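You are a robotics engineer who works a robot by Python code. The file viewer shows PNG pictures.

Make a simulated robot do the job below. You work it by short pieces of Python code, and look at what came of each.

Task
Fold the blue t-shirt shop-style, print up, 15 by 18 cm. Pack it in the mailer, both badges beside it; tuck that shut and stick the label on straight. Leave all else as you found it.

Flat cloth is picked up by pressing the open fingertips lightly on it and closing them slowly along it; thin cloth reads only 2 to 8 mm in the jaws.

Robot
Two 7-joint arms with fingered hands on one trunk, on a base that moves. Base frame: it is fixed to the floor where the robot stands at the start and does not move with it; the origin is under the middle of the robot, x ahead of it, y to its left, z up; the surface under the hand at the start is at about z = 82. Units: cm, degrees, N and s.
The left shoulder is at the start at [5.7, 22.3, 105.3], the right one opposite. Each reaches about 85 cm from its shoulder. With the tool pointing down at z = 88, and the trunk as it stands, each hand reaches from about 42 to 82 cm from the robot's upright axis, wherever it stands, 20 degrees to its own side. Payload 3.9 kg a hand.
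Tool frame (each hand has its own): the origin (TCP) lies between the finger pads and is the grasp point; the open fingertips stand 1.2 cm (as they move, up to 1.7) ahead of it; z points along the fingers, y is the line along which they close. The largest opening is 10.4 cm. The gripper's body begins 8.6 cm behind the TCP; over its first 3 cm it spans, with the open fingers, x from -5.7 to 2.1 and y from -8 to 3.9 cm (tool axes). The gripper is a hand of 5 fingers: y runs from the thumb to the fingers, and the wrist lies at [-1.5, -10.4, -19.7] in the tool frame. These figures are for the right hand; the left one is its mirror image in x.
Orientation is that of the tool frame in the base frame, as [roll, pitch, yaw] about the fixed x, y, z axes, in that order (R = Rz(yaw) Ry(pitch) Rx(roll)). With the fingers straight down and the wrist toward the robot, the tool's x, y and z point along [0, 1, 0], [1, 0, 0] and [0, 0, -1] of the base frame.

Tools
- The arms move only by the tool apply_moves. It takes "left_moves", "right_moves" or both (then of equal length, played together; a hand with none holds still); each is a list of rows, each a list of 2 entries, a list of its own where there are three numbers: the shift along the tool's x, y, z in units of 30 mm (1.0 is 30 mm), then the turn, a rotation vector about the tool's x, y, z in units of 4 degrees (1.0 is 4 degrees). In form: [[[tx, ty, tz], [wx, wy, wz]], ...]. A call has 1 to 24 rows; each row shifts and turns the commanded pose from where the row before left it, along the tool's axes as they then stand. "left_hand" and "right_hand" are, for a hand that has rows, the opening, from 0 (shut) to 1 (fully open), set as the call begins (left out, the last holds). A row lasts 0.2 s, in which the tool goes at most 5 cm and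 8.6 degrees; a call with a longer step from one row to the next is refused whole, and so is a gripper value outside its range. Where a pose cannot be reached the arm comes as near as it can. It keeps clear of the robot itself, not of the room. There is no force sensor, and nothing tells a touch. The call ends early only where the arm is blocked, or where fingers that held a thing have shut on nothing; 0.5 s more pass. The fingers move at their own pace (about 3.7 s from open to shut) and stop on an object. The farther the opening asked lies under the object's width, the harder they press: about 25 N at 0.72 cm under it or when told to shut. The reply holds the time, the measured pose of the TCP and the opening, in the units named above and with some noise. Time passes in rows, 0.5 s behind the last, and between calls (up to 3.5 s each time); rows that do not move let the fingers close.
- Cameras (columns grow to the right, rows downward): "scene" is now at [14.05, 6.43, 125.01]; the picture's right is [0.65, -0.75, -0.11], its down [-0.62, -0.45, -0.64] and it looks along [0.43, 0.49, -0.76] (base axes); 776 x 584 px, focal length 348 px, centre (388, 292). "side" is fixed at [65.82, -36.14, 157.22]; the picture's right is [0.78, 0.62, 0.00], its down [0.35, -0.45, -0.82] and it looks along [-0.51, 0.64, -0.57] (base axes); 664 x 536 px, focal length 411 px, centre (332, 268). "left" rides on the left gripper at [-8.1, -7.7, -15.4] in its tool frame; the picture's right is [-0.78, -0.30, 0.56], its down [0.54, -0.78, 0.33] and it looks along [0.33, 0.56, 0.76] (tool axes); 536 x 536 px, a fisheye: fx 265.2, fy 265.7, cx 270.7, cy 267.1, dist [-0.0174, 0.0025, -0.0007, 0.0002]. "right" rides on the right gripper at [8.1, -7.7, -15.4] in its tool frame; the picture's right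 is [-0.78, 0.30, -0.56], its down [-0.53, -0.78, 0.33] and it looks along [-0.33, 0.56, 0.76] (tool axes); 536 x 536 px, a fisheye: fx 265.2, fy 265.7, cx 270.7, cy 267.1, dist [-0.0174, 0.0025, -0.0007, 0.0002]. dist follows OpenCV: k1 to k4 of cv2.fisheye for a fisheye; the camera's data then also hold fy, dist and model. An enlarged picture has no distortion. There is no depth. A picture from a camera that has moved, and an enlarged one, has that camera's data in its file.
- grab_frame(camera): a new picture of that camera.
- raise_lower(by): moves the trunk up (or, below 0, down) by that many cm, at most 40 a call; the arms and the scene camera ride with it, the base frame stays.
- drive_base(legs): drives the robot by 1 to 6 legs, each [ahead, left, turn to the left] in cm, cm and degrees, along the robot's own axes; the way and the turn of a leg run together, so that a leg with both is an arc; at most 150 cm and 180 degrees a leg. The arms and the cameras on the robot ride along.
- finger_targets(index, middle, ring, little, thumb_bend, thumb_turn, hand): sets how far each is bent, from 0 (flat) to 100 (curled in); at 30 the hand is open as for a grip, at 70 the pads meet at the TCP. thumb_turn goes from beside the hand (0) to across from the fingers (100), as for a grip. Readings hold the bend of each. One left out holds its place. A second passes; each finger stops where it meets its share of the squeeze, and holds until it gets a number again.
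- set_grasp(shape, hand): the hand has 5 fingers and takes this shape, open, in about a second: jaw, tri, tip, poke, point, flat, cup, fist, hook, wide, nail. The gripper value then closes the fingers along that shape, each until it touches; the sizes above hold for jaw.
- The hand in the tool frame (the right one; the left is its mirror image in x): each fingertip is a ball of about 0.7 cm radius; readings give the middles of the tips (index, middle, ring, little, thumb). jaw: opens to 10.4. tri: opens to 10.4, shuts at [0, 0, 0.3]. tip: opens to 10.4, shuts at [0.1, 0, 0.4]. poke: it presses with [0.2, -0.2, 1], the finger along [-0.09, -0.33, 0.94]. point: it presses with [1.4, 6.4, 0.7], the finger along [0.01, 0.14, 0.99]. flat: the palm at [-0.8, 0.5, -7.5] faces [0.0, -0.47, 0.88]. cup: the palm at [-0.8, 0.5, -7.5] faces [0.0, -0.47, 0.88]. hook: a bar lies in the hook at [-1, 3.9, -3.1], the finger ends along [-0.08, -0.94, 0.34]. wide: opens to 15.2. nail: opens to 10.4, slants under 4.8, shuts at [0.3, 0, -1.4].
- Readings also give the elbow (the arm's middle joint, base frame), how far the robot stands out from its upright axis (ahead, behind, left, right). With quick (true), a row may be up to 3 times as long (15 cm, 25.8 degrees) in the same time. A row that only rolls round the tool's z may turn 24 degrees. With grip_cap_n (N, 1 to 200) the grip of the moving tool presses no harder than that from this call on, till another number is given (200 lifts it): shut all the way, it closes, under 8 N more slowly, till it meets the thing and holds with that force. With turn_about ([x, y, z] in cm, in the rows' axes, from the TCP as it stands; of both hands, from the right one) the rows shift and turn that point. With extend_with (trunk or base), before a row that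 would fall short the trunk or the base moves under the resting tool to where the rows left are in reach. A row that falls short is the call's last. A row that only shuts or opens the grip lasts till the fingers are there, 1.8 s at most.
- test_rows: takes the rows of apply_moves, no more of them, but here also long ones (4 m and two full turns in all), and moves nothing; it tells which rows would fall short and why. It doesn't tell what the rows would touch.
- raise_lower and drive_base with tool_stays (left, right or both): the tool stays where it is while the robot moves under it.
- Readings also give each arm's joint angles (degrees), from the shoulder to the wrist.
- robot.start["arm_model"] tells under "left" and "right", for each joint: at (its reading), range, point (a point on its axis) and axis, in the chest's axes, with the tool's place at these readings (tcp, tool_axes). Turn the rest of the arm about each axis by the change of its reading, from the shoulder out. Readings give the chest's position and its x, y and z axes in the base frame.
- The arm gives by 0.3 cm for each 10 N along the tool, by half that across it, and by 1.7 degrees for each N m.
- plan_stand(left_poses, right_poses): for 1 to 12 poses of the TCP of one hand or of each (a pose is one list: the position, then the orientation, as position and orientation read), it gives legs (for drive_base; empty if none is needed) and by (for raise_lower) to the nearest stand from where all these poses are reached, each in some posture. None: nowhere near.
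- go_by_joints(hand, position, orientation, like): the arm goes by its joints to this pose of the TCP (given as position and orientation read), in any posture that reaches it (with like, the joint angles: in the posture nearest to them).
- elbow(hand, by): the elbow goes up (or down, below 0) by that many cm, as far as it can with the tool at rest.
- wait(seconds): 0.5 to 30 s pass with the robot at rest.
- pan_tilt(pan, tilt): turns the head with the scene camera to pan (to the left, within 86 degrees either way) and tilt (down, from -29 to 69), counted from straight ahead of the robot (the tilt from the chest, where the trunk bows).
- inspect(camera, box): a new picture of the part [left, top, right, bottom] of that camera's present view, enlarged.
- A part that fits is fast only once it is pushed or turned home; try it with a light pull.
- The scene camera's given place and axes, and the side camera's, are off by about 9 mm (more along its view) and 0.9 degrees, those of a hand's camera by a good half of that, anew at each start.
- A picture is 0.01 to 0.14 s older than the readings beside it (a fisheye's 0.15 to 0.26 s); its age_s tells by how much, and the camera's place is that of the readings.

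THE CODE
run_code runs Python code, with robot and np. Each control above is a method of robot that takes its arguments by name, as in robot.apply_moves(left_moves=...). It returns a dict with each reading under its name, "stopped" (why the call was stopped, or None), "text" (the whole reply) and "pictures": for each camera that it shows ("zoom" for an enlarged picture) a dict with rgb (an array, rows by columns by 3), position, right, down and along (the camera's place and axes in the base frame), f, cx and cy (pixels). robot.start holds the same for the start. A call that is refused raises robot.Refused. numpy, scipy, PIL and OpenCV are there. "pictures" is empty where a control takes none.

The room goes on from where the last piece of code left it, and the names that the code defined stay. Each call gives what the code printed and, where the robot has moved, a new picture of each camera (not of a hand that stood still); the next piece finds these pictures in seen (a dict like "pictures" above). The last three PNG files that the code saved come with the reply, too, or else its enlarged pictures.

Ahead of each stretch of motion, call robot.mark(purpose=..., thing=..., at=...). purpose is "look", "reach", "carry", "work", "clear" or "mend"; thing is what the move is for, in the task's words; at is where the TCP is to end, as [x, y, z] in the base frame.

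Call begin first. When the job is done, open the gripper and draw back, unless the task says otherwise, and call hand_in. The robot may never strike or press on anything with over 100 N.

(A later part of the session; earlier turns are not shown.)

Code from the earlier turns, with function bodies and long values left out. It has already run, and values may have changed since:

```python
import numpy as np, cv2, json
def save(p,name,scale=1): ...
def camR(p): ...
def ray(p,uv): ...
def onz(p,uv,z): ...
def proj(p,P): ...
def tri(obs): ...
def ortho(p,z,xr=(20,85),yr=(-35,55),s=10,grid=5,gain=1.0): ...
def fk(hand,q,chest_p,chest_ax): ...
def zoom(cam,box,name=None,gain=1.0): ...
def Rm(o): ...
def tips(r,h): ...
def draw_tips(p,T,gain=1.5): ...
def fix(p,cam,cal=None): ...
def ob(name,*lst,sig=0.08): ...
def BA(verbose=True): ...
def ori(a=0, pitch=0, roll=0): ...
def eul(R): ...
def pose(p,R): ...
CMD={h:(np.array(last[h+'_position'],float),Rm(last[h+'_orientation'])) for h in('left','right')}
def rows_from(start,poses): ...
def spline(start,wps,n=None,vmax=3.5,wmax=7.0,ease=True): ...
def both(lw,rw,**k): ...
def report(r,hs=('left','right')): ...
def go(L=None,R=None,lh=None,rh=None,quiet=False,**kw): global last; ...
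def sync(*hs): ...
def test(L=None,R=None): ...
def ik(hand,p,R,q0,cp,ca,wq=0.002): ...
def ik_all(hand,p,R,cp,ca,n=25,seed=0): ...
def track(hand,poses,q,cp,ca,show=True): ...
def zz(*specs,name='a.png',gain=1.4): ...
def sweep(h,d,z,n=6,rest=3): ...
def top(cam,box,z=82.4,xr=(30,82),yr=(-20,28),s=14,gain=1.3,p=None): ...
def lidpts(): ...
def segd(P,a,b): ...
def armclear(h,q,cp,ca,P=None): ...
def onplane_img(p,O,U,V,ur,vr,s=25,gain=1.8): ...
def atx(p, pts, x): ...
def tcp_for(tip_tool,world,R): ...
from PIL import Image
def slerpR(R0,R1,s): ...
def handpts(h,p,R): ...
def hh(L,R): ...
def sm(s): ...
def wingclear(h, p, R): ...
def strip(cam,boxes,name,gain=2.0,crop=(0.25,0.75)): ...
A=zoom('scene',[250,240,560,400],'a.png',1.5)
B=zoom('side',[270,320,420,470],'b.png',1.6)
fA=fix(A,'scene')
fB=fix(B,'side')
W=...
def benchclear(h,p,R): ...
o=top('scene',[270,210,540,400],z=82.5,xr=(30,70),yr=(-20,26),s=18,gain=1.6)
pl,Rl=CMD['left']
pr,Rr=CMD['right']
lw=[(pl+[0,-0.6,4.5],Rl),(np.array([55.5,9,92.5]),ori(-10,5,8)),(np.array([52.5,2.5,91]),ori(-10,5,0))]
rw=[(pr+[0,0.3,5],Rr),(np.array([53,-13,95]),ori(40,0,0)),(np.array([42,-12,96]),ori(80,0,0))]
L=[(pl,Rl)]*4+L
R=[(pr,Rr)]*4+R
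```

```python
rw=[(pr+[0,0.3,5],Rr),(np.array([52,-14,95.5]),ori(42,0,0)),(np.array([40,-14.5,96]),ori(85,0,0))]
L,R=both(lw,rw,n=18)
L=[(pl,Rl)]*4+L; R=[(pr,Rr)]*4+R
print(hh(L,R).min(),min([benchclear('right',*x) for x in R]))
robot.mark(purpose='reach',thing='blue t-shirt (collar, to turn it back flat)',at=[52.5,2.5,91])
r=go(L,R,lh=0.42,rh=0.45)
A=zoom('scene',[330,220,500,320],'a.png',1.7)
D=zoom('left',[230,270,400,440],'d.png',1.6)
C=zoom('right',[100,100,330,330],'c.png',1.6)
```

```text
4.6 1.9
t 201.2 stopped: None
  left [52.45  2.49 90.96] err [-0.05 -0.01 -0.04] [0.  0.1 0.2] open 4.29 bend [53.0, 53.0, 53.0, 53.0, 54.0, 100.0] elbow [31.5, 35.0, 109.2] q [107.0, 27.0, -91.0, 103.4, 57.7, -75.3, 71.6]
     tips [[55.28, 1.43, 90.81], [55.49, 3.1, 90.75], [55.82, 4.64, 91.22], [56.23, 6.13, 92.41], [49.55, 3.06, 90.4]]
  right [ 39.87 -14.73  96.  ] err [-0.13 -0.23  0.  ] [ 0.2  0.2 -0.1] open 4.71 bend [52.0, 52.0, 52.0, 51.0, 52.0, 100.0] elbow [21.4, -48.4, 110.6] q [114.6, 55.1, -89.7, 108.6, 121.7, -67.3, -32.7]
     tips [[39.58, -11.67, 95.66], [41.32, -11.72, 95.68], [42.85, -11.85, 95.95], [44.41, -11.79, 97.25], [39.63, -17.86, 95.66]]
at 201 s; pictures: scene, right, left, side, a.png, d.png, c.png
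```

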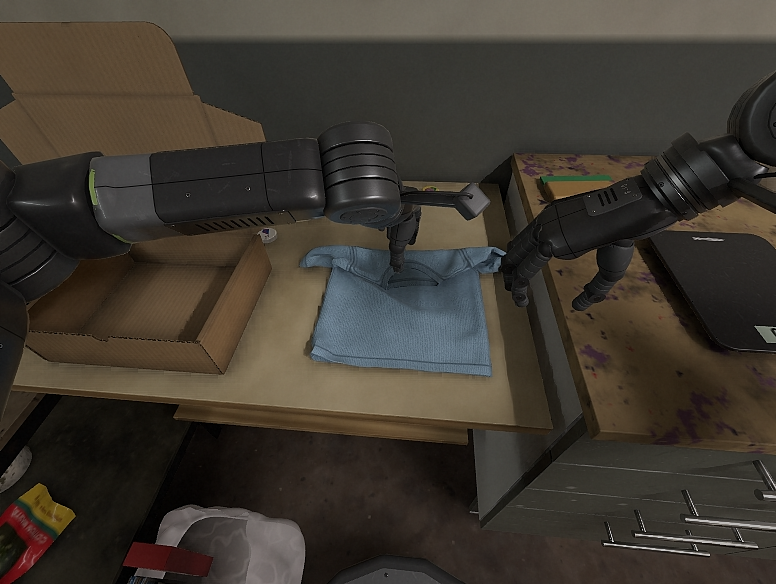

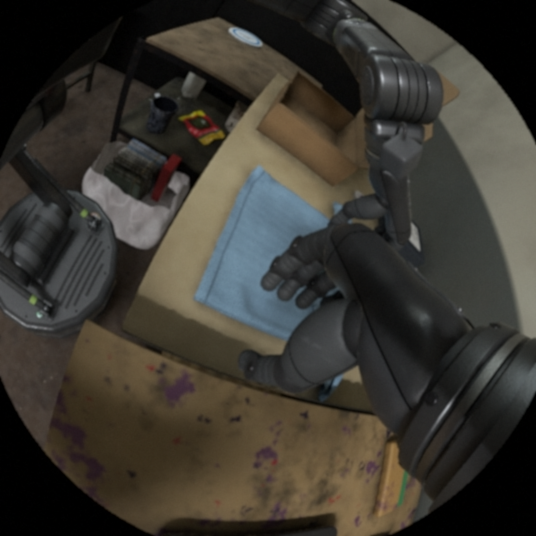

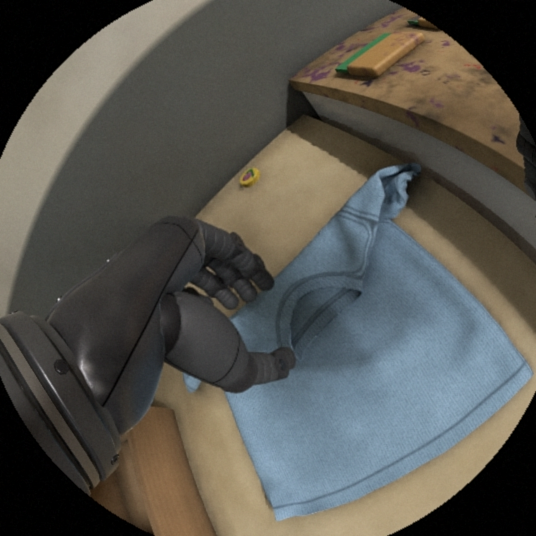

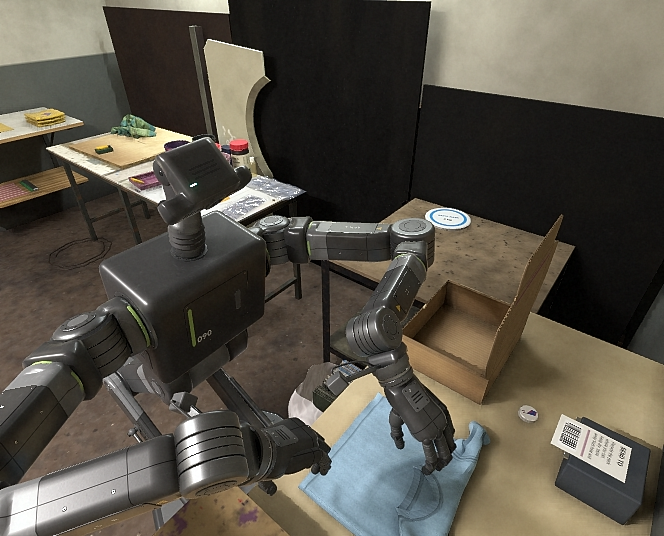

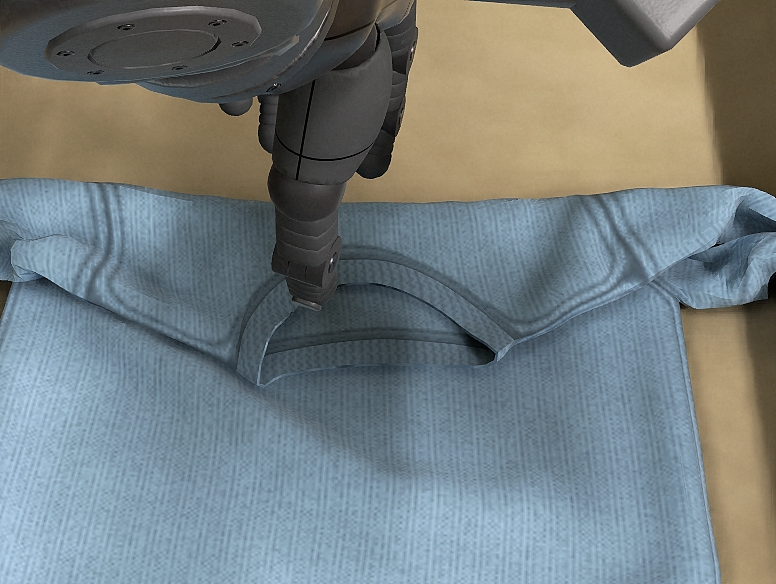

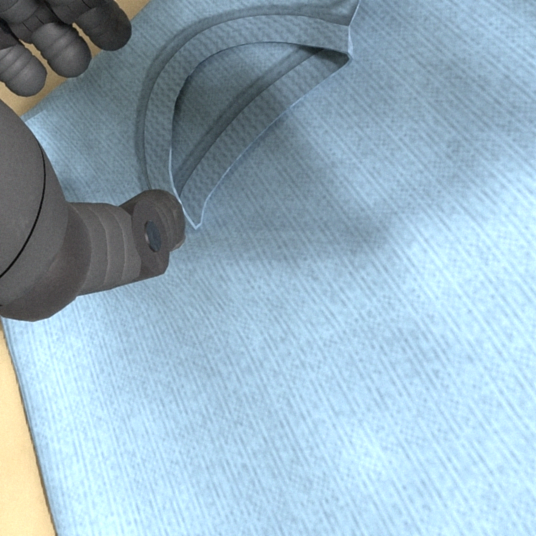

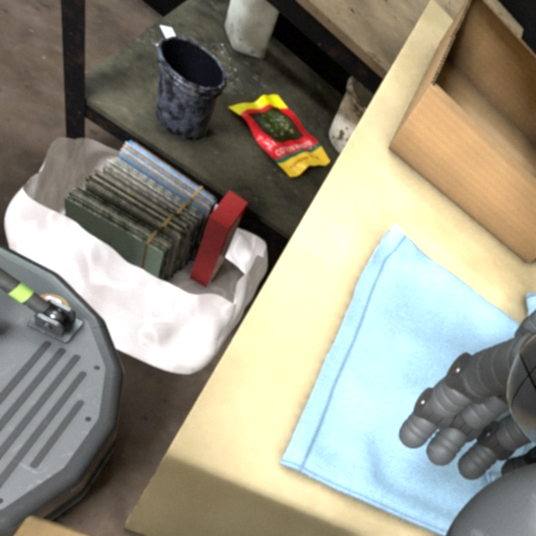

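```python
B=zoom('side',[385,460,455,530],'b.png',1.4)
fA=fix(A,'scene'); fD=fix(D,'left'); fB=fix(B,'side')
def curvetri(p1,pts,p2,poly):
    poly=np.array(poly,float); P=np.vstack([np.linspace(poly[i],poly[i+1],30) for i in range(len(poly)-1)])
    for uv in pts:
        best=min((tri([(p1,uv),(p2,tuple(q))]) for q in P),key=lambda t:t[1][0])
        print(uv,best)
print(tri([(fA,(258,386)),(fD,(196,228))]),tri([(fA,(496,361)),(fD,(350,59))]))
curvetri(fA,[(290,373),(330,367),(380,365),(430,365),(470,364)],fD,[(199,226),(205,205),(225,175),(255,140),(290,108),(325,80),(350,60)])
print('front band'); curvetri(fA,[(345,284),(380,285),(420,300),(460,327)],fD,[(172,180),(172,125),(185,85),(210,57),(250,43),(300,43),(348,53)])
```

```text
(array([51.81,  5.14, 82.8 ]), array([0.07, 0.07])) (array([53.09, -3.45, 83.38]), array([0.11, 0.11]))
(290, 373) (array([52.58,  3.97, 82.7 ]), array([0., 0.]))
(330, 367) (array([53.05,  2.51, 82.62]), array([0.01, 0.01]))
(380, 365) (array([53.4 ,  0.67, 82.5 ]), array([0., 0.]))
(430, 365) (array([53.47, -1.18, 82.55]), array([0., 0.]))
(470, 364) (array([53.34, -2.64, 82.85]), array([0.01, 0.01]))
front band
(345, 284) (array([56.86,  2.18, 83.28]), array([0.01, 0.01]))
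(380, 285) (array([57.2 ,  0.83, 82.97]), array([0., 0.]))
(420, 300) (array([56.58, -0.74, 82.85]), array([0.01, 0.01]))
(460, 327) (array([55.14, -2.27, 82.94]), array([0.01, 0.01]))
at 201 s; pictures: b.png
```

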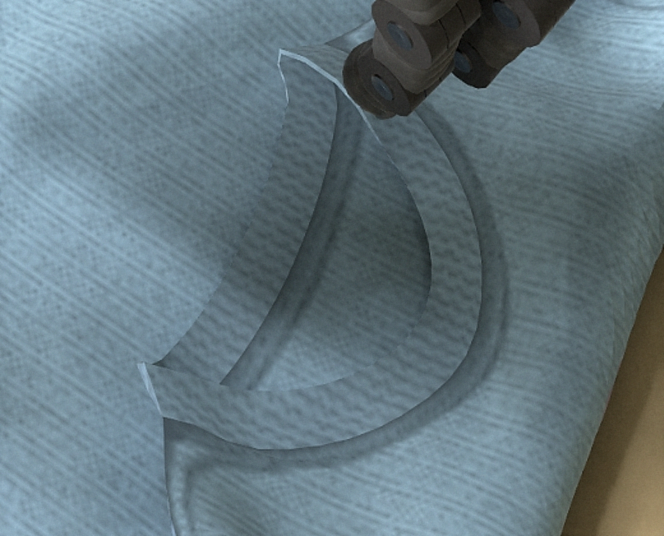

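```python
E=zoom('left',[280,270,380,370],'d.png',1.6); fE=fix(E,'left')
A2=zoom('scene',[372,255,452,300],'a.png',1.9); fA2=fix(A2,'scene')
print('R tip',tri([(fA,(496,361)),(fB,(141,365))]),tri([(fD,(350,59)),(fB,(141,365))]))
print('R tip base',tri([(fA,(514,342)),(fB,(161,416))]))
print('L tip',tri([(fA,(258,386)),(fB,(286,104))]),tri([(fA,(265,355)),(fB,(281,50))]))
```

```text
R tip (array([52.97, -3.52, 83.49]), array([0.03, 0.03])) (array([53.02, -3.42, 83.5 ]), array([0.08, 0.08]))
R tip base (array([53.88, -4.19, 83.58]), array([0.02, 0.02]))
L tip (array([52.4 ,  4.92, 81.85]), array([0.3, 0.3])) (array([52.02,  4.68, 84.05]), array([0.18, 0.18]))
at 201 s; pictures: d.png, a.png
```

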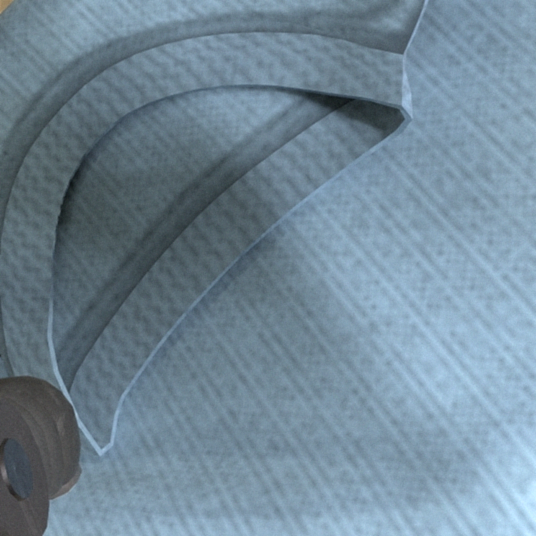

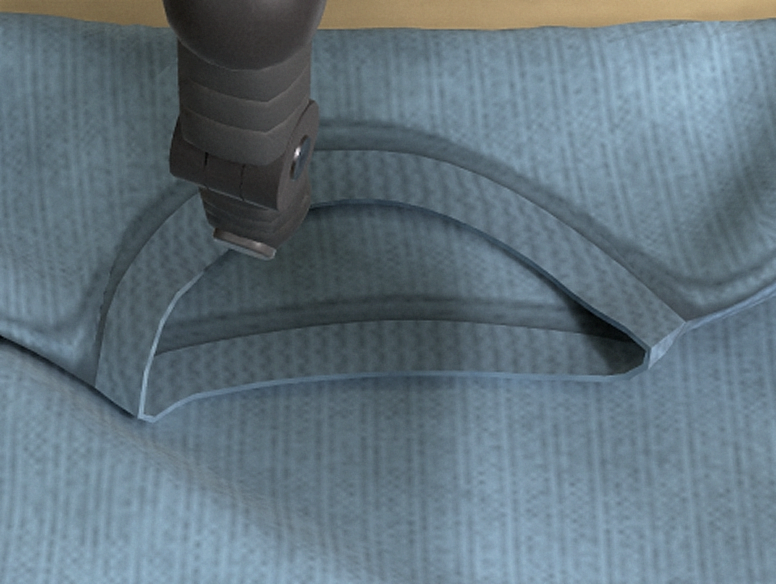

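```python
robot.mark(purpose='reach',thing='blue t-shirt (stand nearer to the table)',at=[52.5,2.5,91])
r=robot.drive_base(legs=[[10.8,0,0]],tool_stays='both')
last=r
print(r['text'])
```

```text
clock: 204.2
left_position: [52.6, 2.49, 91.01]
left_orientation: [175.1, 0.0, 80.2]
left_opening: 4.29
left_shape: jaw
left_bend: [53.0, 53.0, 53.0, 53.0, 54.0, 100.0]
left_fingertips: [[-0.56, 2.95, 0.4], [1.12, 2.86, 0.46], [2.69, 2.97, -0.01], [4.23, 3.22, -1.18], [0.07, -2.99, 0.31]]
left_joint angles: [108.4, 29.6, -89.7, 125.3, 57.1, -86.7, 87.3]
left_elbow: [41.8, 36.4, 109.9]
right_position: [40.04, -14.8, 96.07]
right_orientation: [179.8, -0.1, 174.9]
right_opening: 4.71
right_shape: jaw
right_bend: [52.0, 52.0, 52.0, 51.0, 52.0, 100.0]
right_fingertips: [[0.56, 3.02, 0.35], [-1.18, 3.13, 0.33], [-2.71, 3.13, 0.05], [-4.26, 3.34, -1.25], [-0.04, -3.14, 0.33]]
right_joint angles: [117.9, 66.1, -87.4, 131.0, 120.8, -64.4, -20.0]
right_elbow: [27.0, -51.8, 110.2]
trunk travel left (down, up): [-17.7, 21.4]
robot x, y, heading: [6.96, -0.39, -0.4]
stands out: [52.0, 42.0, 43.0, 58.0]
chest position: [8.9, -0.45, 105.9]
chest axes: [[0.9863, -0.0001, -0.1647], [0.0003, 1.0, 0.0009], [0.1647, -0.0009, 0.9863]]
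head pan, tilt: [5.1, 37.9]
at 204 s; pictures: scene, side
```

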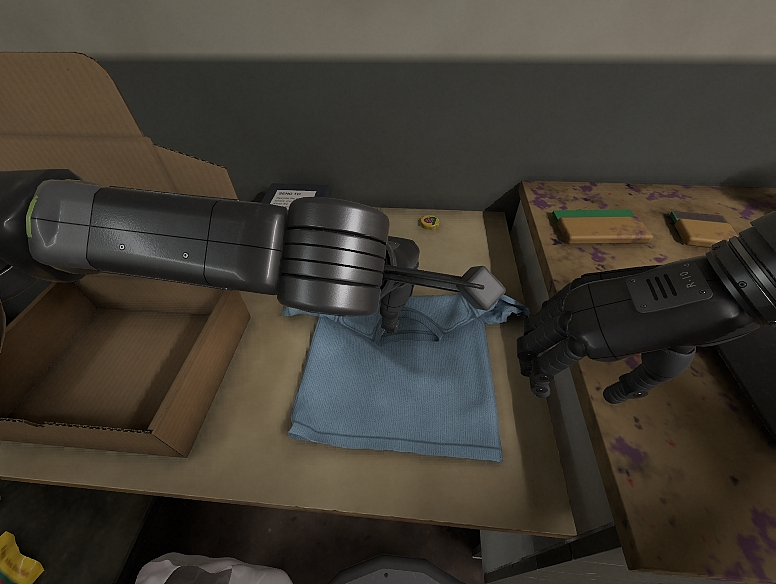

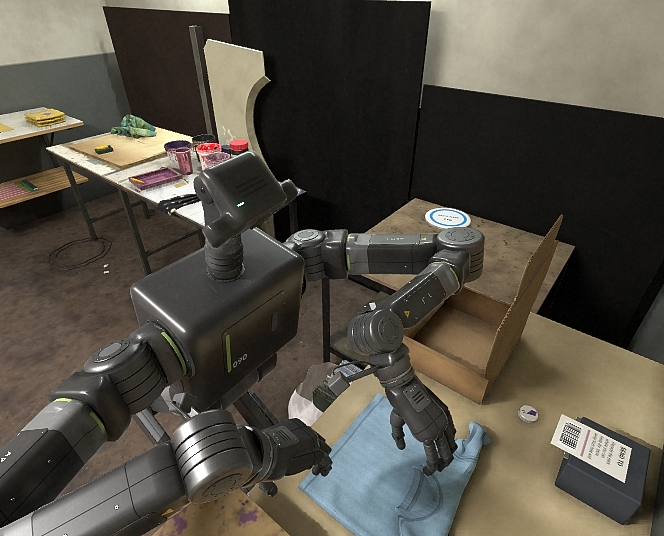

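```python
sync('left','right')
print(CMD['left'][0],CMD['right'][0])
def state():
    return np.array(last['chest position']),np.array(last['chest axes']),np.array(last['left_joint angles']),np.array(last['right_joint angles'])
cp,ca,qL,qR=state()
def chk(h,poses,q,step=1):
    out=[]
    for i,(p,R) in enumerate(poses):
        res=ik(h,p,R,q,cp,ca)
        q=res[0]
        if i%step==0 or i==len(poses)-1:
            print('  ',p.round(1),'e',np.round(res[1],2),'q',np.round(q).astype(int),'arm',np.round(armclear(h,q,cp,ca),1) if not isinstance(armclear(h,q,cp,ca),tuple) else armclear(h,q,cp,ca),'wing',wingclear(h,p,R),'bench',benchclear(h,p,R))
    return q
Rc=ori(15,2,0)
T0=np.array([51.9,-4.25,0])+2.95*Rc[:,1]; T0[2]=83.7
Lp=spline(CMD['left'],[(T0+[0,0.5,3],Rc),(T0,Rc)],n=8)
print(T0,hh(Lp,[CMD['right']]*8))
q=chk('left',Lp,qL,4)
T1=T0+1.2*Rc[:,1]; T1[2]=83.7
Fl=spline((T1,Rc),[(np.array([57.5,-3,88.5]),ori(12,2,0)),(np.array([63,-2.7,91]),ori(6,0,0)),(np.array([69,-2.5,88.5]),ori(0,-5,0)),(np.array([73,-2.4,84.6]),ori(0,-12,0))],n=14)
q=chk('left',Fl,q,3)
```

```text
[52.6   2.49 91.01] [ 40.04 -14.8   96.07]
[54.74774536 -3.48694893 83.7       ] [4.  2.5 1.4 0.9 0.9 1.3 1.2 0.9]
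   [52.9  1.8 91. ] e 0.0 q [108  28 -90 124  57 -88  89] arm 13.0 wing 13.7 bench 19.9
   [54.7 -2.3 88. ] e 0.0 q [105  14 -92 111  57 -98 105] arm 10.6 wing 18.1 bench 14.0
   [54.7 -3.5 83.7] e 0.0 q [101  10 -96 107  54 -99 111] arm 10.4 wing 19.7 bench 9.5
   [56.  -3.2 84.4] e 0.0 q [102  11 -95 106  54 -98 109] arm 10.3 wing 19.1 bench 10.3
   [57.9 -3.  88.9] e 0.0 q [106  12 -92 103  58 -96 100] arm 9.8 wing 18.4 bench 14.6
   [63.5 -2.7 91. ] e 0.0 q [107  13 -90  91  61 -88  84] arm 8.1 wing 18.4 bench 16.1
   [68.8 -2.5 88.6] e 0.0 q [104  10 -89  75  64 -79  67] arm 5.8 wing 17.5 bench 15.8
   [72.6 -2.4 85.1] e 0.0 q [100   3 -88  54  69 -75  53] arm 6.5 wing 19.3 bench 13.7
   [73.  -2.4 84.6] e 0.0 q [ 99   2 -88  51  70 -75  52] arm 6.6 wing 19.6 bench 13.4
at 204 s; pictures: none, as the robot has not moved
```

```python
Rc=ori(5,2,0)
T0=np.array([51.7,-3.9,0])+2.95*Rc[:,1]; T0[2]=83.7
Lp=spline(CMD['left'],[(T0+[0,0.8,3],Rc),(T0,Rc)],n=8)
print(T0,hh(Lp,[CMD['right']]*8))
robot.mark(purpose='reach',thing='blue t-shirt (collar tip)',at=T0.round(1).tolist())
r=go(Lp,None)
zz(('left',[210,250,350,390]),('side',[385,450,465,530]),name='a.png',gain=1.5)
```

```text
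[54.63698414 -3.64304718 83.7       ] [ 3.9  2.3  1.   0.2 -0.1 -0.3 -0.3 -0.2]
t 206.2 stopped: None
  left [54.68 -3.64 83.66] err [ 0.04  0.   -0.04] [ 0.1  0.  -0. ] open 4.29 bend [53.0, 53.0, 53.0, 53.0, 54.0, 100.0] elbow [45.1, 27.1, 106.2] q [101.1, 12.5, -95.9, 109.9, 51.6, -93.2, 103.2]
     tips [[57.68, -3.94, 83.36], [57.45, -2.27, 83.3], [57.4, -0.7, 83.78], [57.48, 0.85, 84.96], [51.71, -3.83, 83.25]]
at 206 s; pictures: scene, left, side, a.png
```

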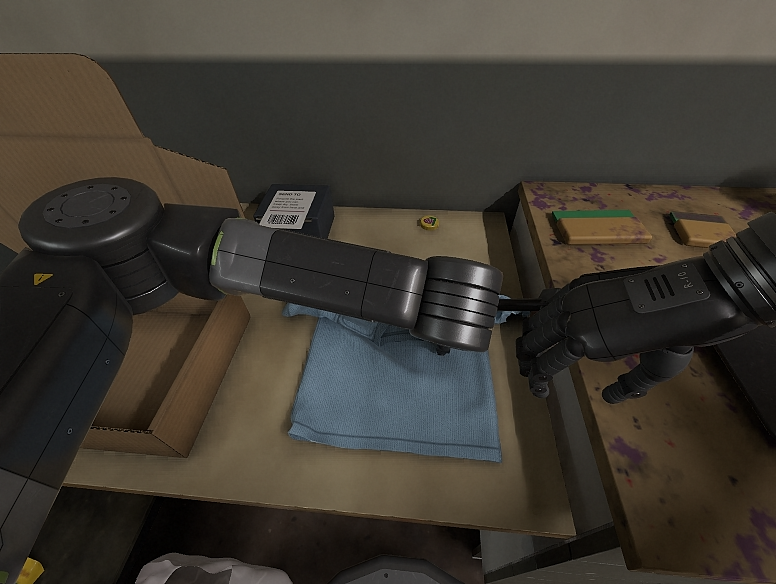

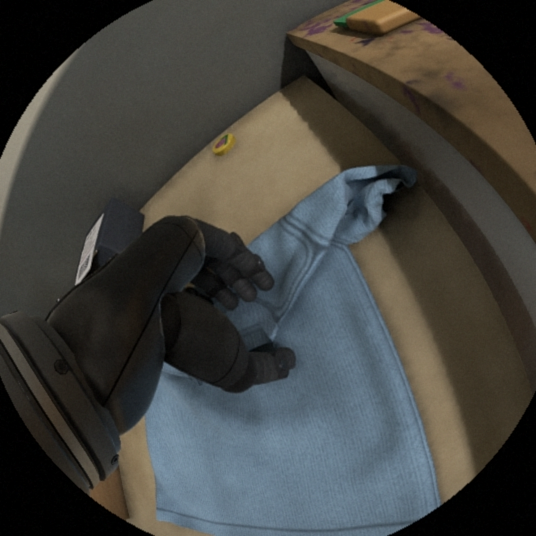

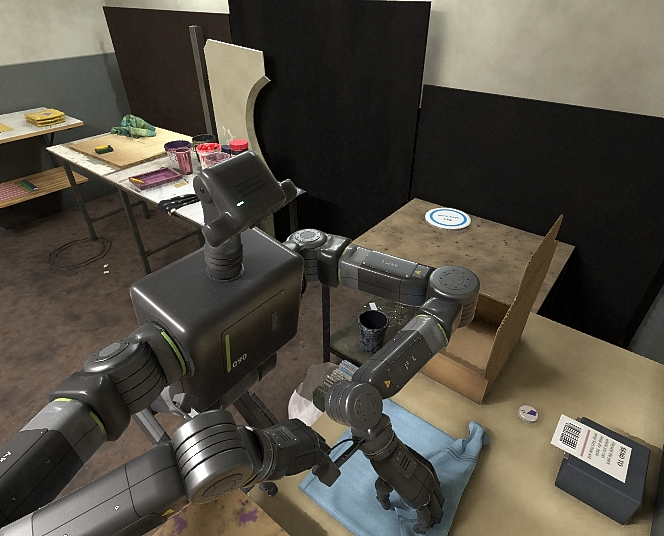

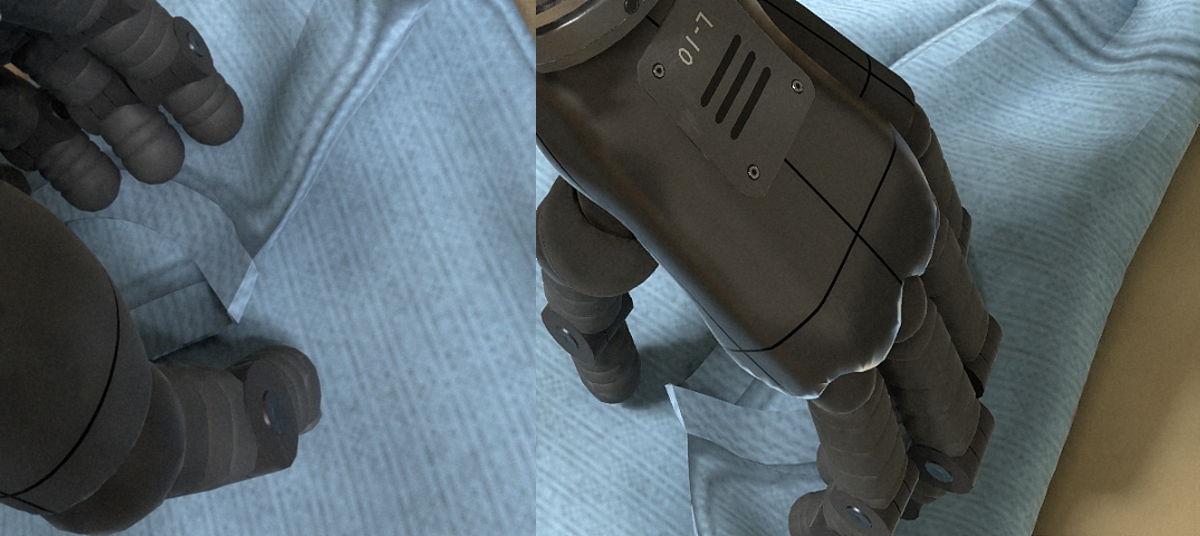

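```python
T1=T0+1.4*Rc[:,1]; T1[2]=83.65
Lp=spline(CMD['left'],[(T1,Rc)],n=8,ease=False)+[(T1,Rc)]*3
robot.mark(purpose='mend',thing='blue t-shirt (turn the collar part back flat)',at=[73,-2.4,84.6])
r=go(Lp,None,lh=0.0,quiet=True)
Lp=spline(CMD['left'],[(np.array([57.6,-3.3,87.8]),ori(4,2,0))],n=4)
r=go(Lp,None)
zz(('left',[190,230,380,420]),('side',[370,440,480,535]),name='a.png',gain=1.5)
```

```text
t 210.2 stopped: None
  left [57.6  -3.35 87.82] err [ 0.   -0.05  0.02] [ 0.2  0.1 -0.2] open 0.0 bend [69.0, 71.0, 72.0, 72.0, 70.0, 100.0] elbow [44.9, 27.7, 108.4] q [105.5, 13.7, -92.3, 105.1, 56.5, -91.5, 95.4]
     tips [[58.09, -4.12, 87.35], [57.79, -2.45, 87.34], [57.47, -0.64, 87.81], [57.42, 0.9, 89.06], [57.05, -3.35, 87.51]]
at 211 s; pictures: scene, left, side, a.png
```

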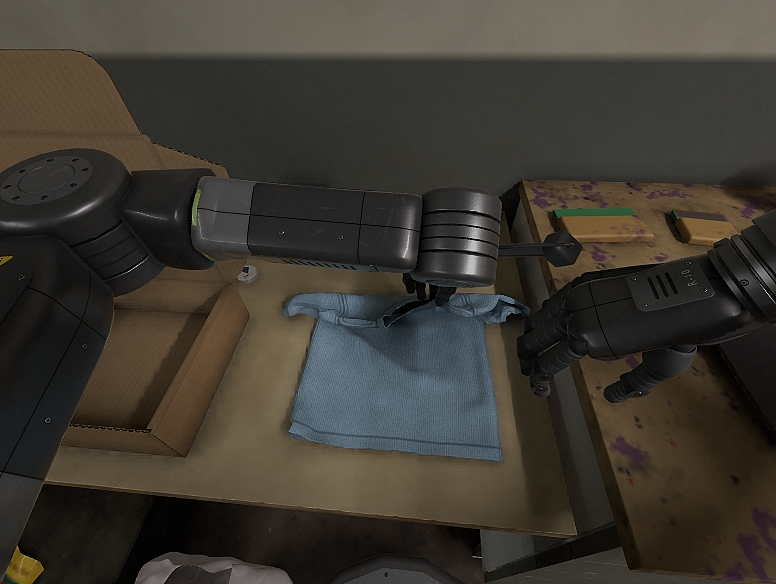

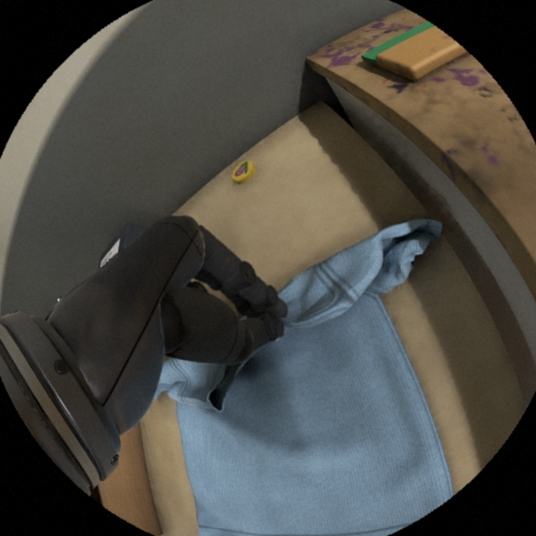

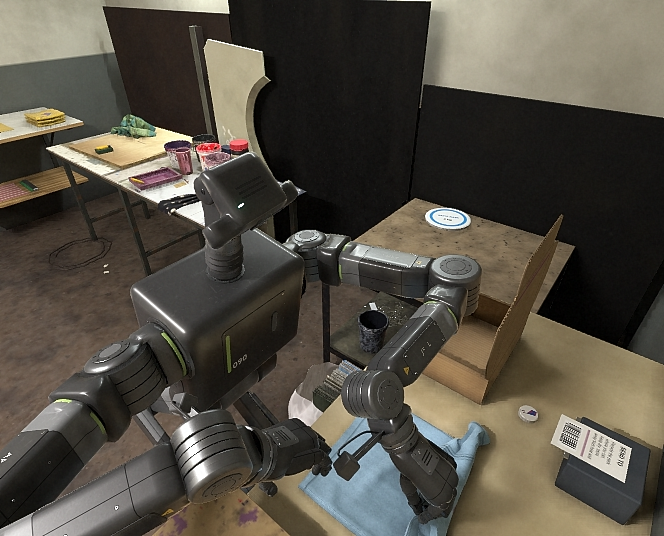

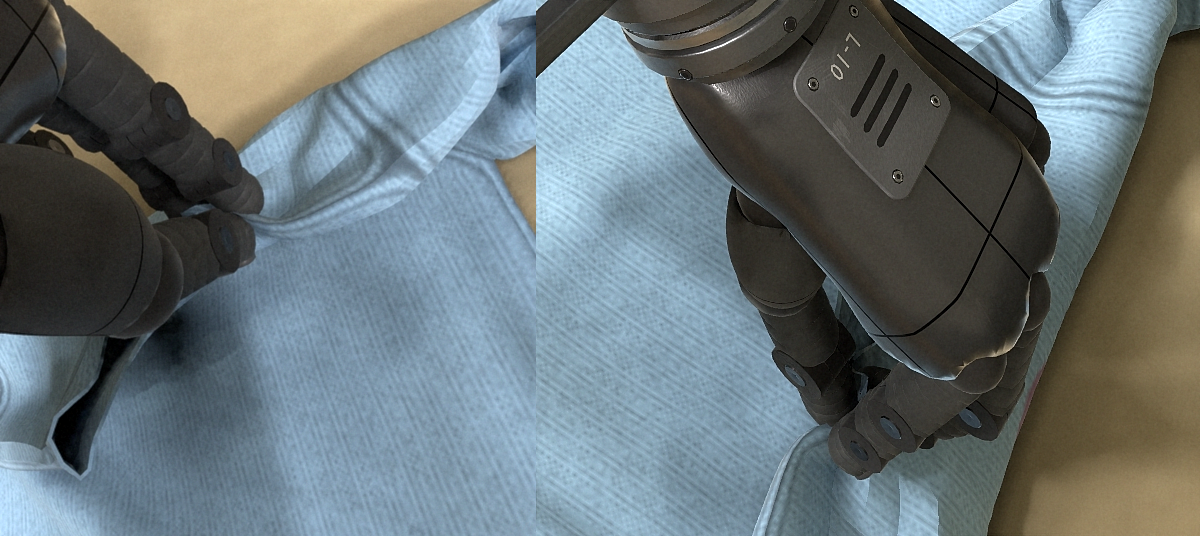

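```python
Fl=spline(CMD['left'],[(np.array([62.5,-2.9,91.3]),ori(2,0,0)),(np.array([68.3,-2.6,89.5]),ori(0,-6,0)),(np.array([72.5,-2.5,85.3]),ori(0,-12,0))],n=10)
r=go(Fl,None)
zz(('scene',[260,220,560,480]),('left',[150,200,450,500]),name='a.png',gain=1.5)
```

```text
t 213.2 stopped: None
  left [72.5  -2.49 85.29] err [ 0.    0.01 -0.01] [-0.2  0.1 -0.2] open 0.0 bend [69.0, 70.0, 72.0, 72.0, 70.0, 100.0] elbow [45.5, 21.4, 105.8] q [100.1, 2.6, -87.8, 53.3, 69.8, -76.3, 52.6]
     tips [[72.81, -3.29, 84.74], [72.68, -1.66, 84.68], [72.55, 0.22, 85.25], [72.91, 1.77, 86.44], [71.89, -2.45, 85.12]]
at 214 s; pictures: scene, left, side, a.png
```

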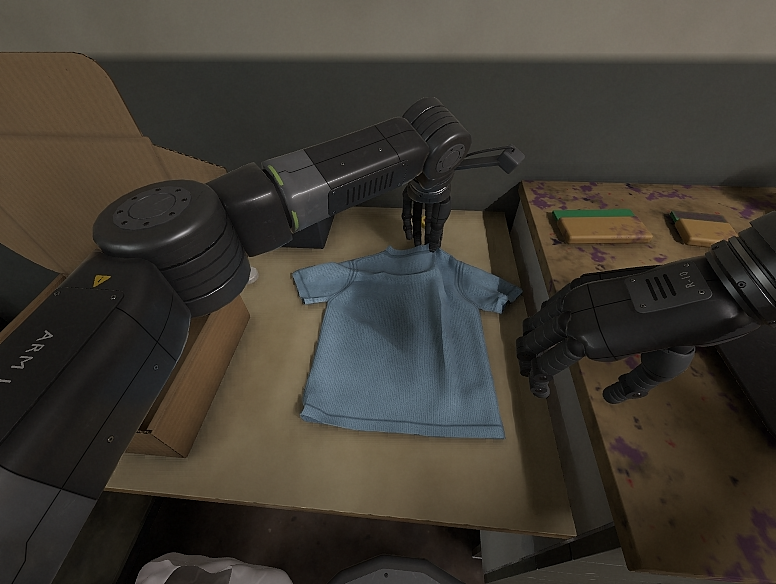

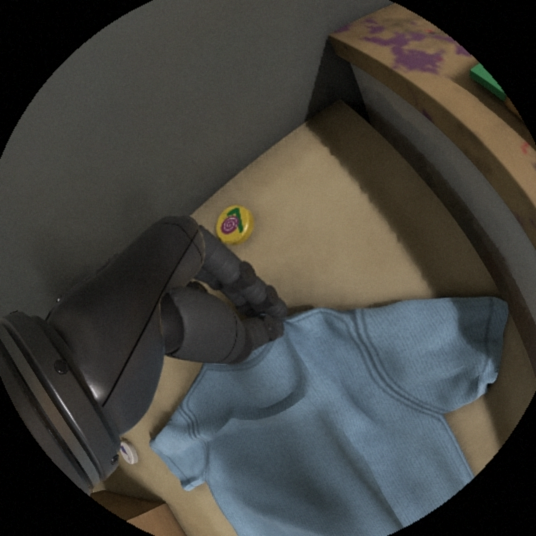

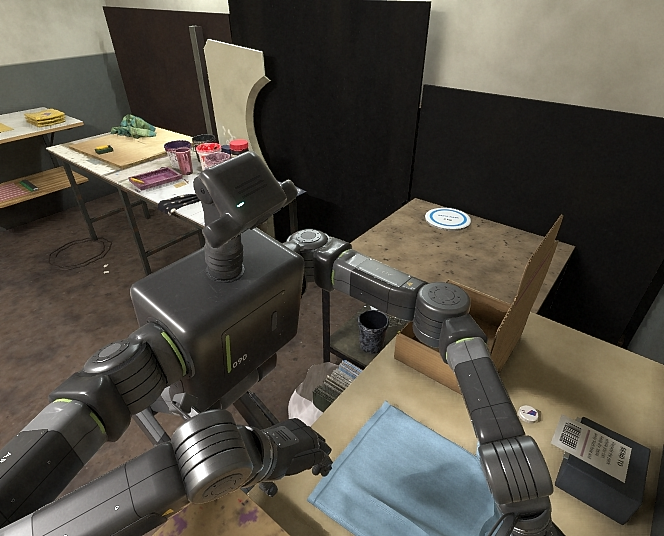

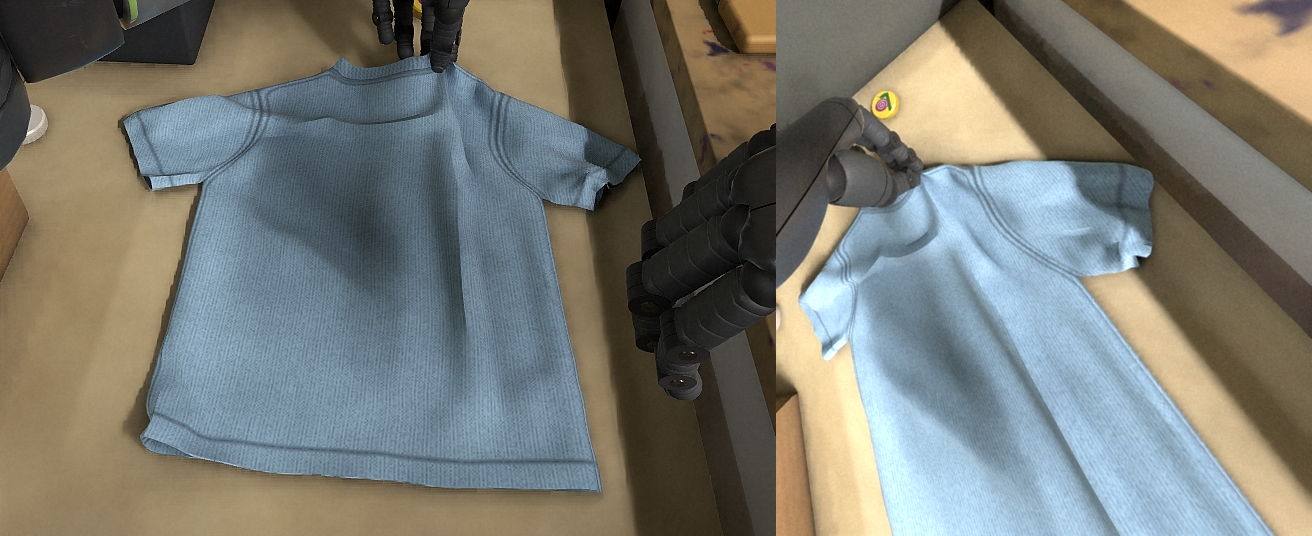

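```python
o=top('scene',[260,220,560,460],z=82.4,xr=(34,80),yr=(-22,28),s=17,gain=1.6)
Image.fromarray(o).save('t.png')
A=zoom('scene',[320,230,480,320],'a.png',1.7)
D=zoom('left',[170,290,350,470],'d.png',1.5)
```

```text
at 214 s; pictures: t.png, a.png, d.png
```

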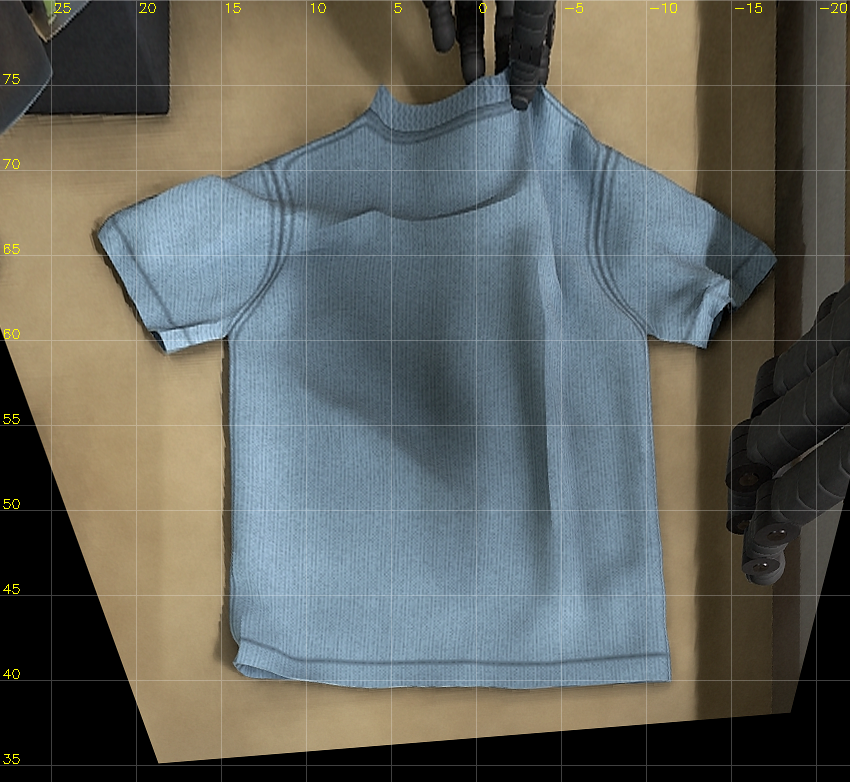

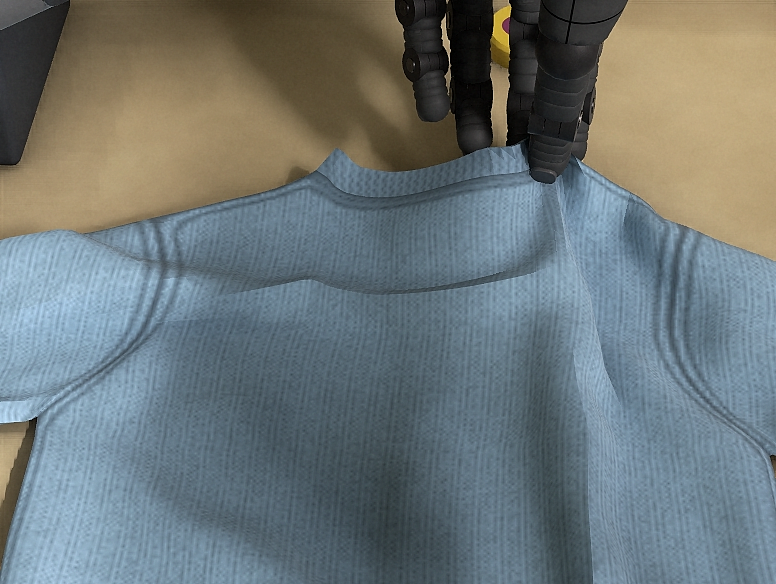

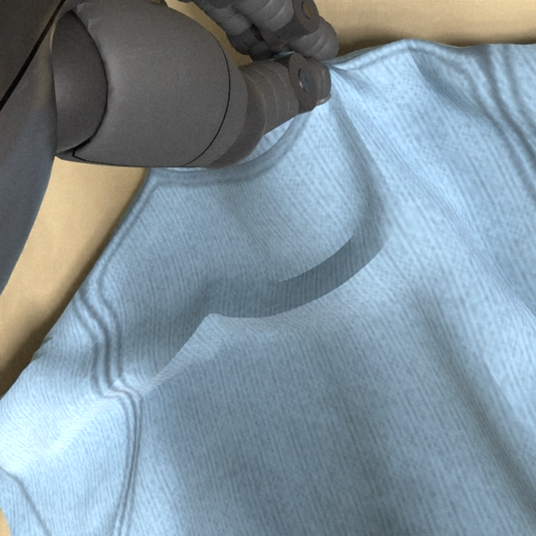

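```python
cp,ca,qL,qR=state()
pl,Rl=CMD['left']; pr,Rr=CMD['right']
p1=np.array([73.2,-2.5,83.9])
Ld=spline(CMD['left'],[(p1,Rl)],n=3)
lw=[(p1+[0,0,4],ori(-3,-8,0)),(np.array([64,-2,92]),ori(-25,-8,0)),(np.array([52,-1.5,93]),ori(-62,-3,0)),(np.array([44.5,-4,92]),ori(-86,0,0)),(np.array([43,-9.5,89]),ori(-90,1,0))]
rw=[(np.array([40,-15.5,96.5]),ori(87,0,0)),(np.array([44,-18,97]),ori(90,0,0)),(np.array([53,-18,97]),ori(90,0,0)),(np.array([62,-15.5,95]),ori(90,0,0)),(np.array([64.5,-12.8,90.5]),ori(90,1,0))]
CMDs=dict(CMD); CMD['left']=(p1,Rl)
L,R=both(lw,rw,n=20)
CMD['left']=CMDs['left']
print(hh(L,R))
q=chk('left',Ld+L,qL,2); print(); q=chk('right',R,qR,4)
```

```text
[20.6 20.7 19.3 15.9 11.7  8.5  7.1  7.5  9.3  8.6  7.6  7.4  8.   9.3
 11.  12.5 13.4 13.9 13.4 12.7]
   [72.7 -2.5 84.9] e 0.0 q [100   2 -88  53  70 -76  52] arm 6.5 wing 19.5 bench 13.5
   [73.2 -2.5 83.9] e 0.0 q [ 99   2 -88  51  69 -75  51] arm 6.6 wing 19.7 bench 12.7
   [73.2 -2.5 86.6] e 0.0 q [101   3 -88  54  69 -75  52] arm 6.1 wing 19.2 bench 14.9
   [71.3 -2.4 89.9] e 0.0 q [103   8 -86  64  71 -75  47] arm 4.9 wing 17.2 bench 15.9
   [64.9 -2.  91.9] e 0.0 q [105  17 -84  82  74 -77  45] arm 5.6 wing 14.2 bench 16.2
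   [60.5 -1.8 92.4] e 0.0 q [104  22 -82  94  77 -75  38] arm 6.8 wing 12.3 bench 16.2
   [56.7 -1.6 92.8] e 0.0 q [103  26 -80 102  80 -73  31] arm 8.0 wing 11.2 bench 16.1
   [52.9 -1.5 93. ] e 0.0 q [101  30 -78 109  84 -70  22] arm 9.3 wing 10.8 bench 15.8
   [48.8 -1.9 92.8] e 0.0 q [ 99  31 -76 114  88 -69  13] arm 10.6 wing 11.4 bench 15.0
   [45.  -3.5 92.2] e 0.0 q [ 97  30 -75 117  92 -67   5] arm 11.3 wing 13.0 bench 12.9
   [43.4 -6.9 90.4] e 0.0 q [ 95  25 -76 116  90 -64   3] arm 11.1 wing 15.9 bench 8.7
   [43.  -9.5 89. ] e 0.0 q [ 94  20 -78 114  87 -63   4] arm 10.5 wing 18.1 bench 5.7

   [ 40.  -15.1  96.3] e 0.0 q [118  66 -87 131 122 -65 -21] arm 40.7 wing 33.8 bench 6.7
   [ 44.4 -18.   97. ] e 0.0 q [116  65 -87 119 126 -72 -35] arm 42.0 wing 35.0 bench 6.5
   [ 51.5 -18.   97. ] e 0.0 q [114  56 -88 104 126 -74 -42] arm 40.9 wing 33.7 bench 6.5
   [ 58.8 -16.9  96.2] e 0.0 q [111  46 -88  86 125 -76 -50] arm 39.8 wing 32.7 bench 6.1
   [ 63.6 -14.2  93.1] e 0.0 q [107  37 -89  74 124 -75 -55] arm 38.1 wing 31.1 bench 5.1
   [ 64.5 -12.8  90.5] e 0.0 q [104  35 -90  72 124 -72 -57] arm 37.0 wing 30.0 bench 5.2
at 214 s; pictures: none, as the robot has not moved
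```

```python
def minclear(h,poses,q):
    m=99;e=0
    for p,R in poses:
        res=ik(h,p,R,q,cp,ca); q=res[0]; e=max(e,res[1]); m=min(m,armclear(h,q,cp,ca))
    return round(float(m),1),round(float(e),2),q
lw=[(p1+[0,0,3.5],ori(0,-3,3)),(np.array([66,-2.5,91]),ori(-15,12,5)),(np.array([53,-2,93]),ori(-55,5,3)),(np.array([44.5,-4,92]),ori(-86,0,0)),(np.array([43,-9.5,89]),ori(-90,1,0))]
rw=[(np.array([40,-16.5,96.5]),ori(87,0,0)),(np.array([44,-20,97]),ori(90,0,0)),(np.array([53,-19.5,97]),ori(90,0,0)),(np.array([62,-15.5,95]),ori(90,0,0)),(np.array([64.5,-12.8,90.5]),ori(90,1,0))]
CMD['left']=(p1,Rl)
L,R=both(lw,rw,n=20)
CMD['left']=CMDs['left']
print(hh(L,R)); mc=minclear('left',Ld+L,qL); print(mc)
if mc[0]>=6 and hh(L,R).min()>3:
    robot.mark(purpose='clear',thing='blue t-shirt (set the collar down, let go)',at=p1.tolist())
    r=go(Ld,None,quiet=True)
    robot.mark(purpose='reach',thing='blue t-shirt (right sleeve and right edge)',at=[64.5,-12.8,90.5])
    r=go([(p1,Rl)]*3+L,[CMD['right']]*3+R,lh=0.42,rh=0.43)
```

```text
[20.2 19.6 18.5 14.4  9.4  5.9  5.6  7.3 10.   9.9  8.9  8.5  8.6  9.5
 10.8 12.2 13.3 13.7 13.4 12.7]
(5.7, 0.0, array([100.76946445,  21.19223852, -85.20542282, 114.12813991,
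        90.8990572 , -56.13970394,   3.75576779]))
at 214 s; pictures: none, as the robot has not moved
```

```python
lw=[(p1+[-0.3,0,3.5],ori(2,4,5)),(np.array([66,-2.5,91]),ori(-12,16,7)),(np.array([53,-2,93]),ori(-55,6,3)),(np.array([44.5,-4,92]),ori(-86,0,0)),(np.array([43,-9.5,89]),ori(-90,1,0))]
CMD['left']=(p1,Rl)
L,R=both(lw,rw,n=20)
CMD['left']=CMDs['left']
print(hh(L,R)); mc=minclear('left',Ld+L,qL); print(mc)
if mc[0]>=6 and hh(L,R).min()>3:
    robot.mark(purpose='clear',thing='blue t-shirt (set the collar down, let go)',at=p1.tolist())
    r=go(Ld,None,quiet=True)
    robot.mark(purpose='reach',thing='blue t-shirt (right sleeve and right edge)',at=[64.5,-12.8,90.5])
    r=go([(p1,Rl)]*3+L,[CMD['right']]*3+R,lh=0.42,rh=0.43)
```

```text
[20.1 19.1 17.5 15.1  9.9  5.1  4.2  5.9  8.9 10.2  9.1  8.4  8.4  9.2
 10.5 12.  13.2 13.7 13.4 12.7]
(6.5, 0.0, array([102.62583489,  21.30771627, -87.1454171 , 114.12832952,
        91.9962219 , -54.27497168,   3.6987005 ]))
t 220.6 stopped: None
  left [42.99 -9.46 88.98] err [-0.01  0.04 -0.02] [ 0.   0.  -0.2] open 4.41 bend [53.0, 53.0, 53.0, 53.0, 53.0, 100.0] elbow [43.8, 31.7, 109.0] q [106.2, 20.8, -90.7, 113.8, 94.2, -51.0, 3.6]
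     tips [[42.41, -12.36, 88.64], [44.06, -12.31, 88.6], [45.74, -12.44, 88.94], [47.33, -12.5, 90.22], [42.94, -6.41, 88.57]]
  right [ 64.56 -12.77  90.45] err [ 0.06  0.03 -0.05] [-0.2 -0.1  0.1] open 4.5 bend [53.0, 52.0, 53.0, 52.0, 53.0, 100.0] elbow [40.5, -39.9, 107.8] q [104.4, 35.2, -89.6, 72.1, 123.8, -72.1, -57.0]
     tips [[64.02, -9.76, 90.03], [65.64, -9.74, 90.04], [67.32, -9.78, 90.48], [68.76, -9.63, 91.69], [64.53, -15.77, 90.08]]
at 221 s; pictures: scene, right, left, side
```

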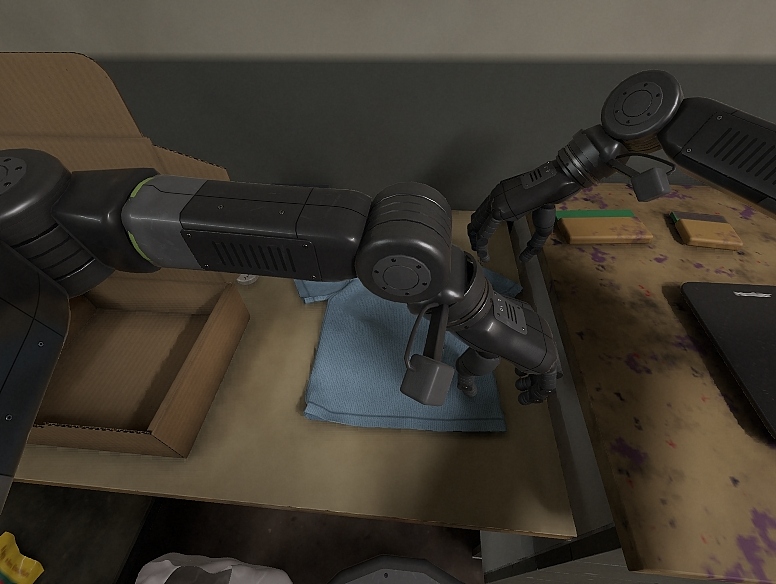

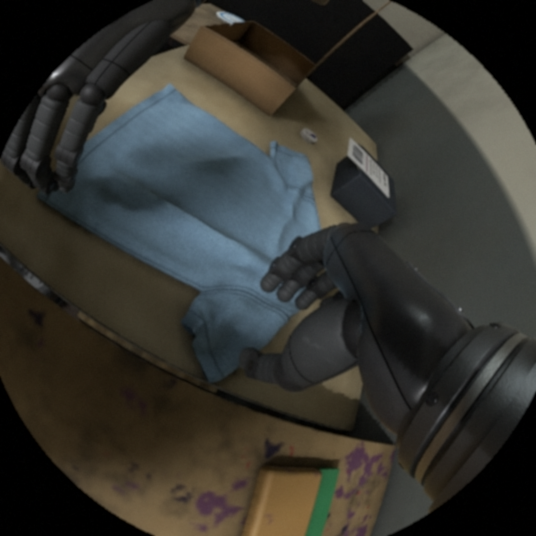

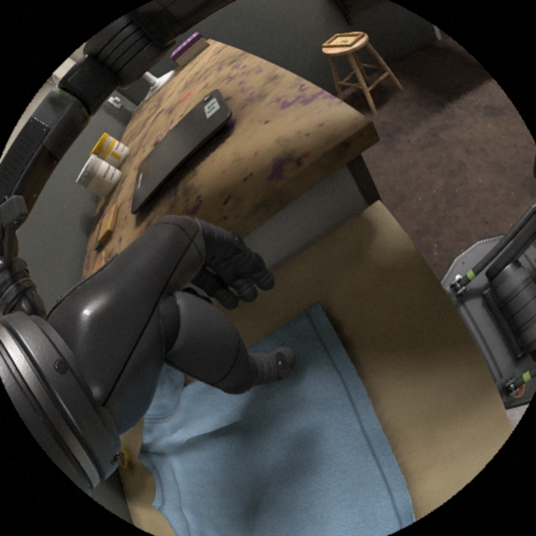

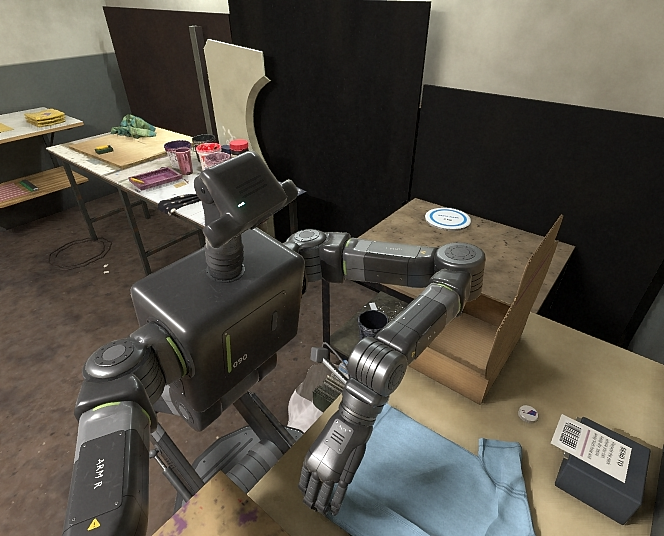

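```python
pr_=robot.grab_frame(camera='right')['pictures']['right']
o1=top('right',[30,70,340,390],z=82.4,xr=(36,80),yr=(-22,26),s=16,gain=1.6)
o2=top('side',[320,390,540,536],z=82.4,xr=(36,80),yr=(-22,26),s=16,gain=1.1)
Image.fromarray(np.hstack([o1,o2])).save('t.png')
o3=top('left',[130,280,420,536],z=82.4,xr=(36,80),yr=(-22,26),s=16,gain=1.6)
o4=top('scene',[260,220,560,460],z=82.4,xr=(36,80),yr=(-22,26),s=16,gain=1.6)
Image.fromarray(np.hstack([o3,o4])).save('t2.png')
C=zoom('right',[160,260,310,400],'c.png',1.8)
```

```text
at 221 s; pictures: t.png, t2.png, c.png
```

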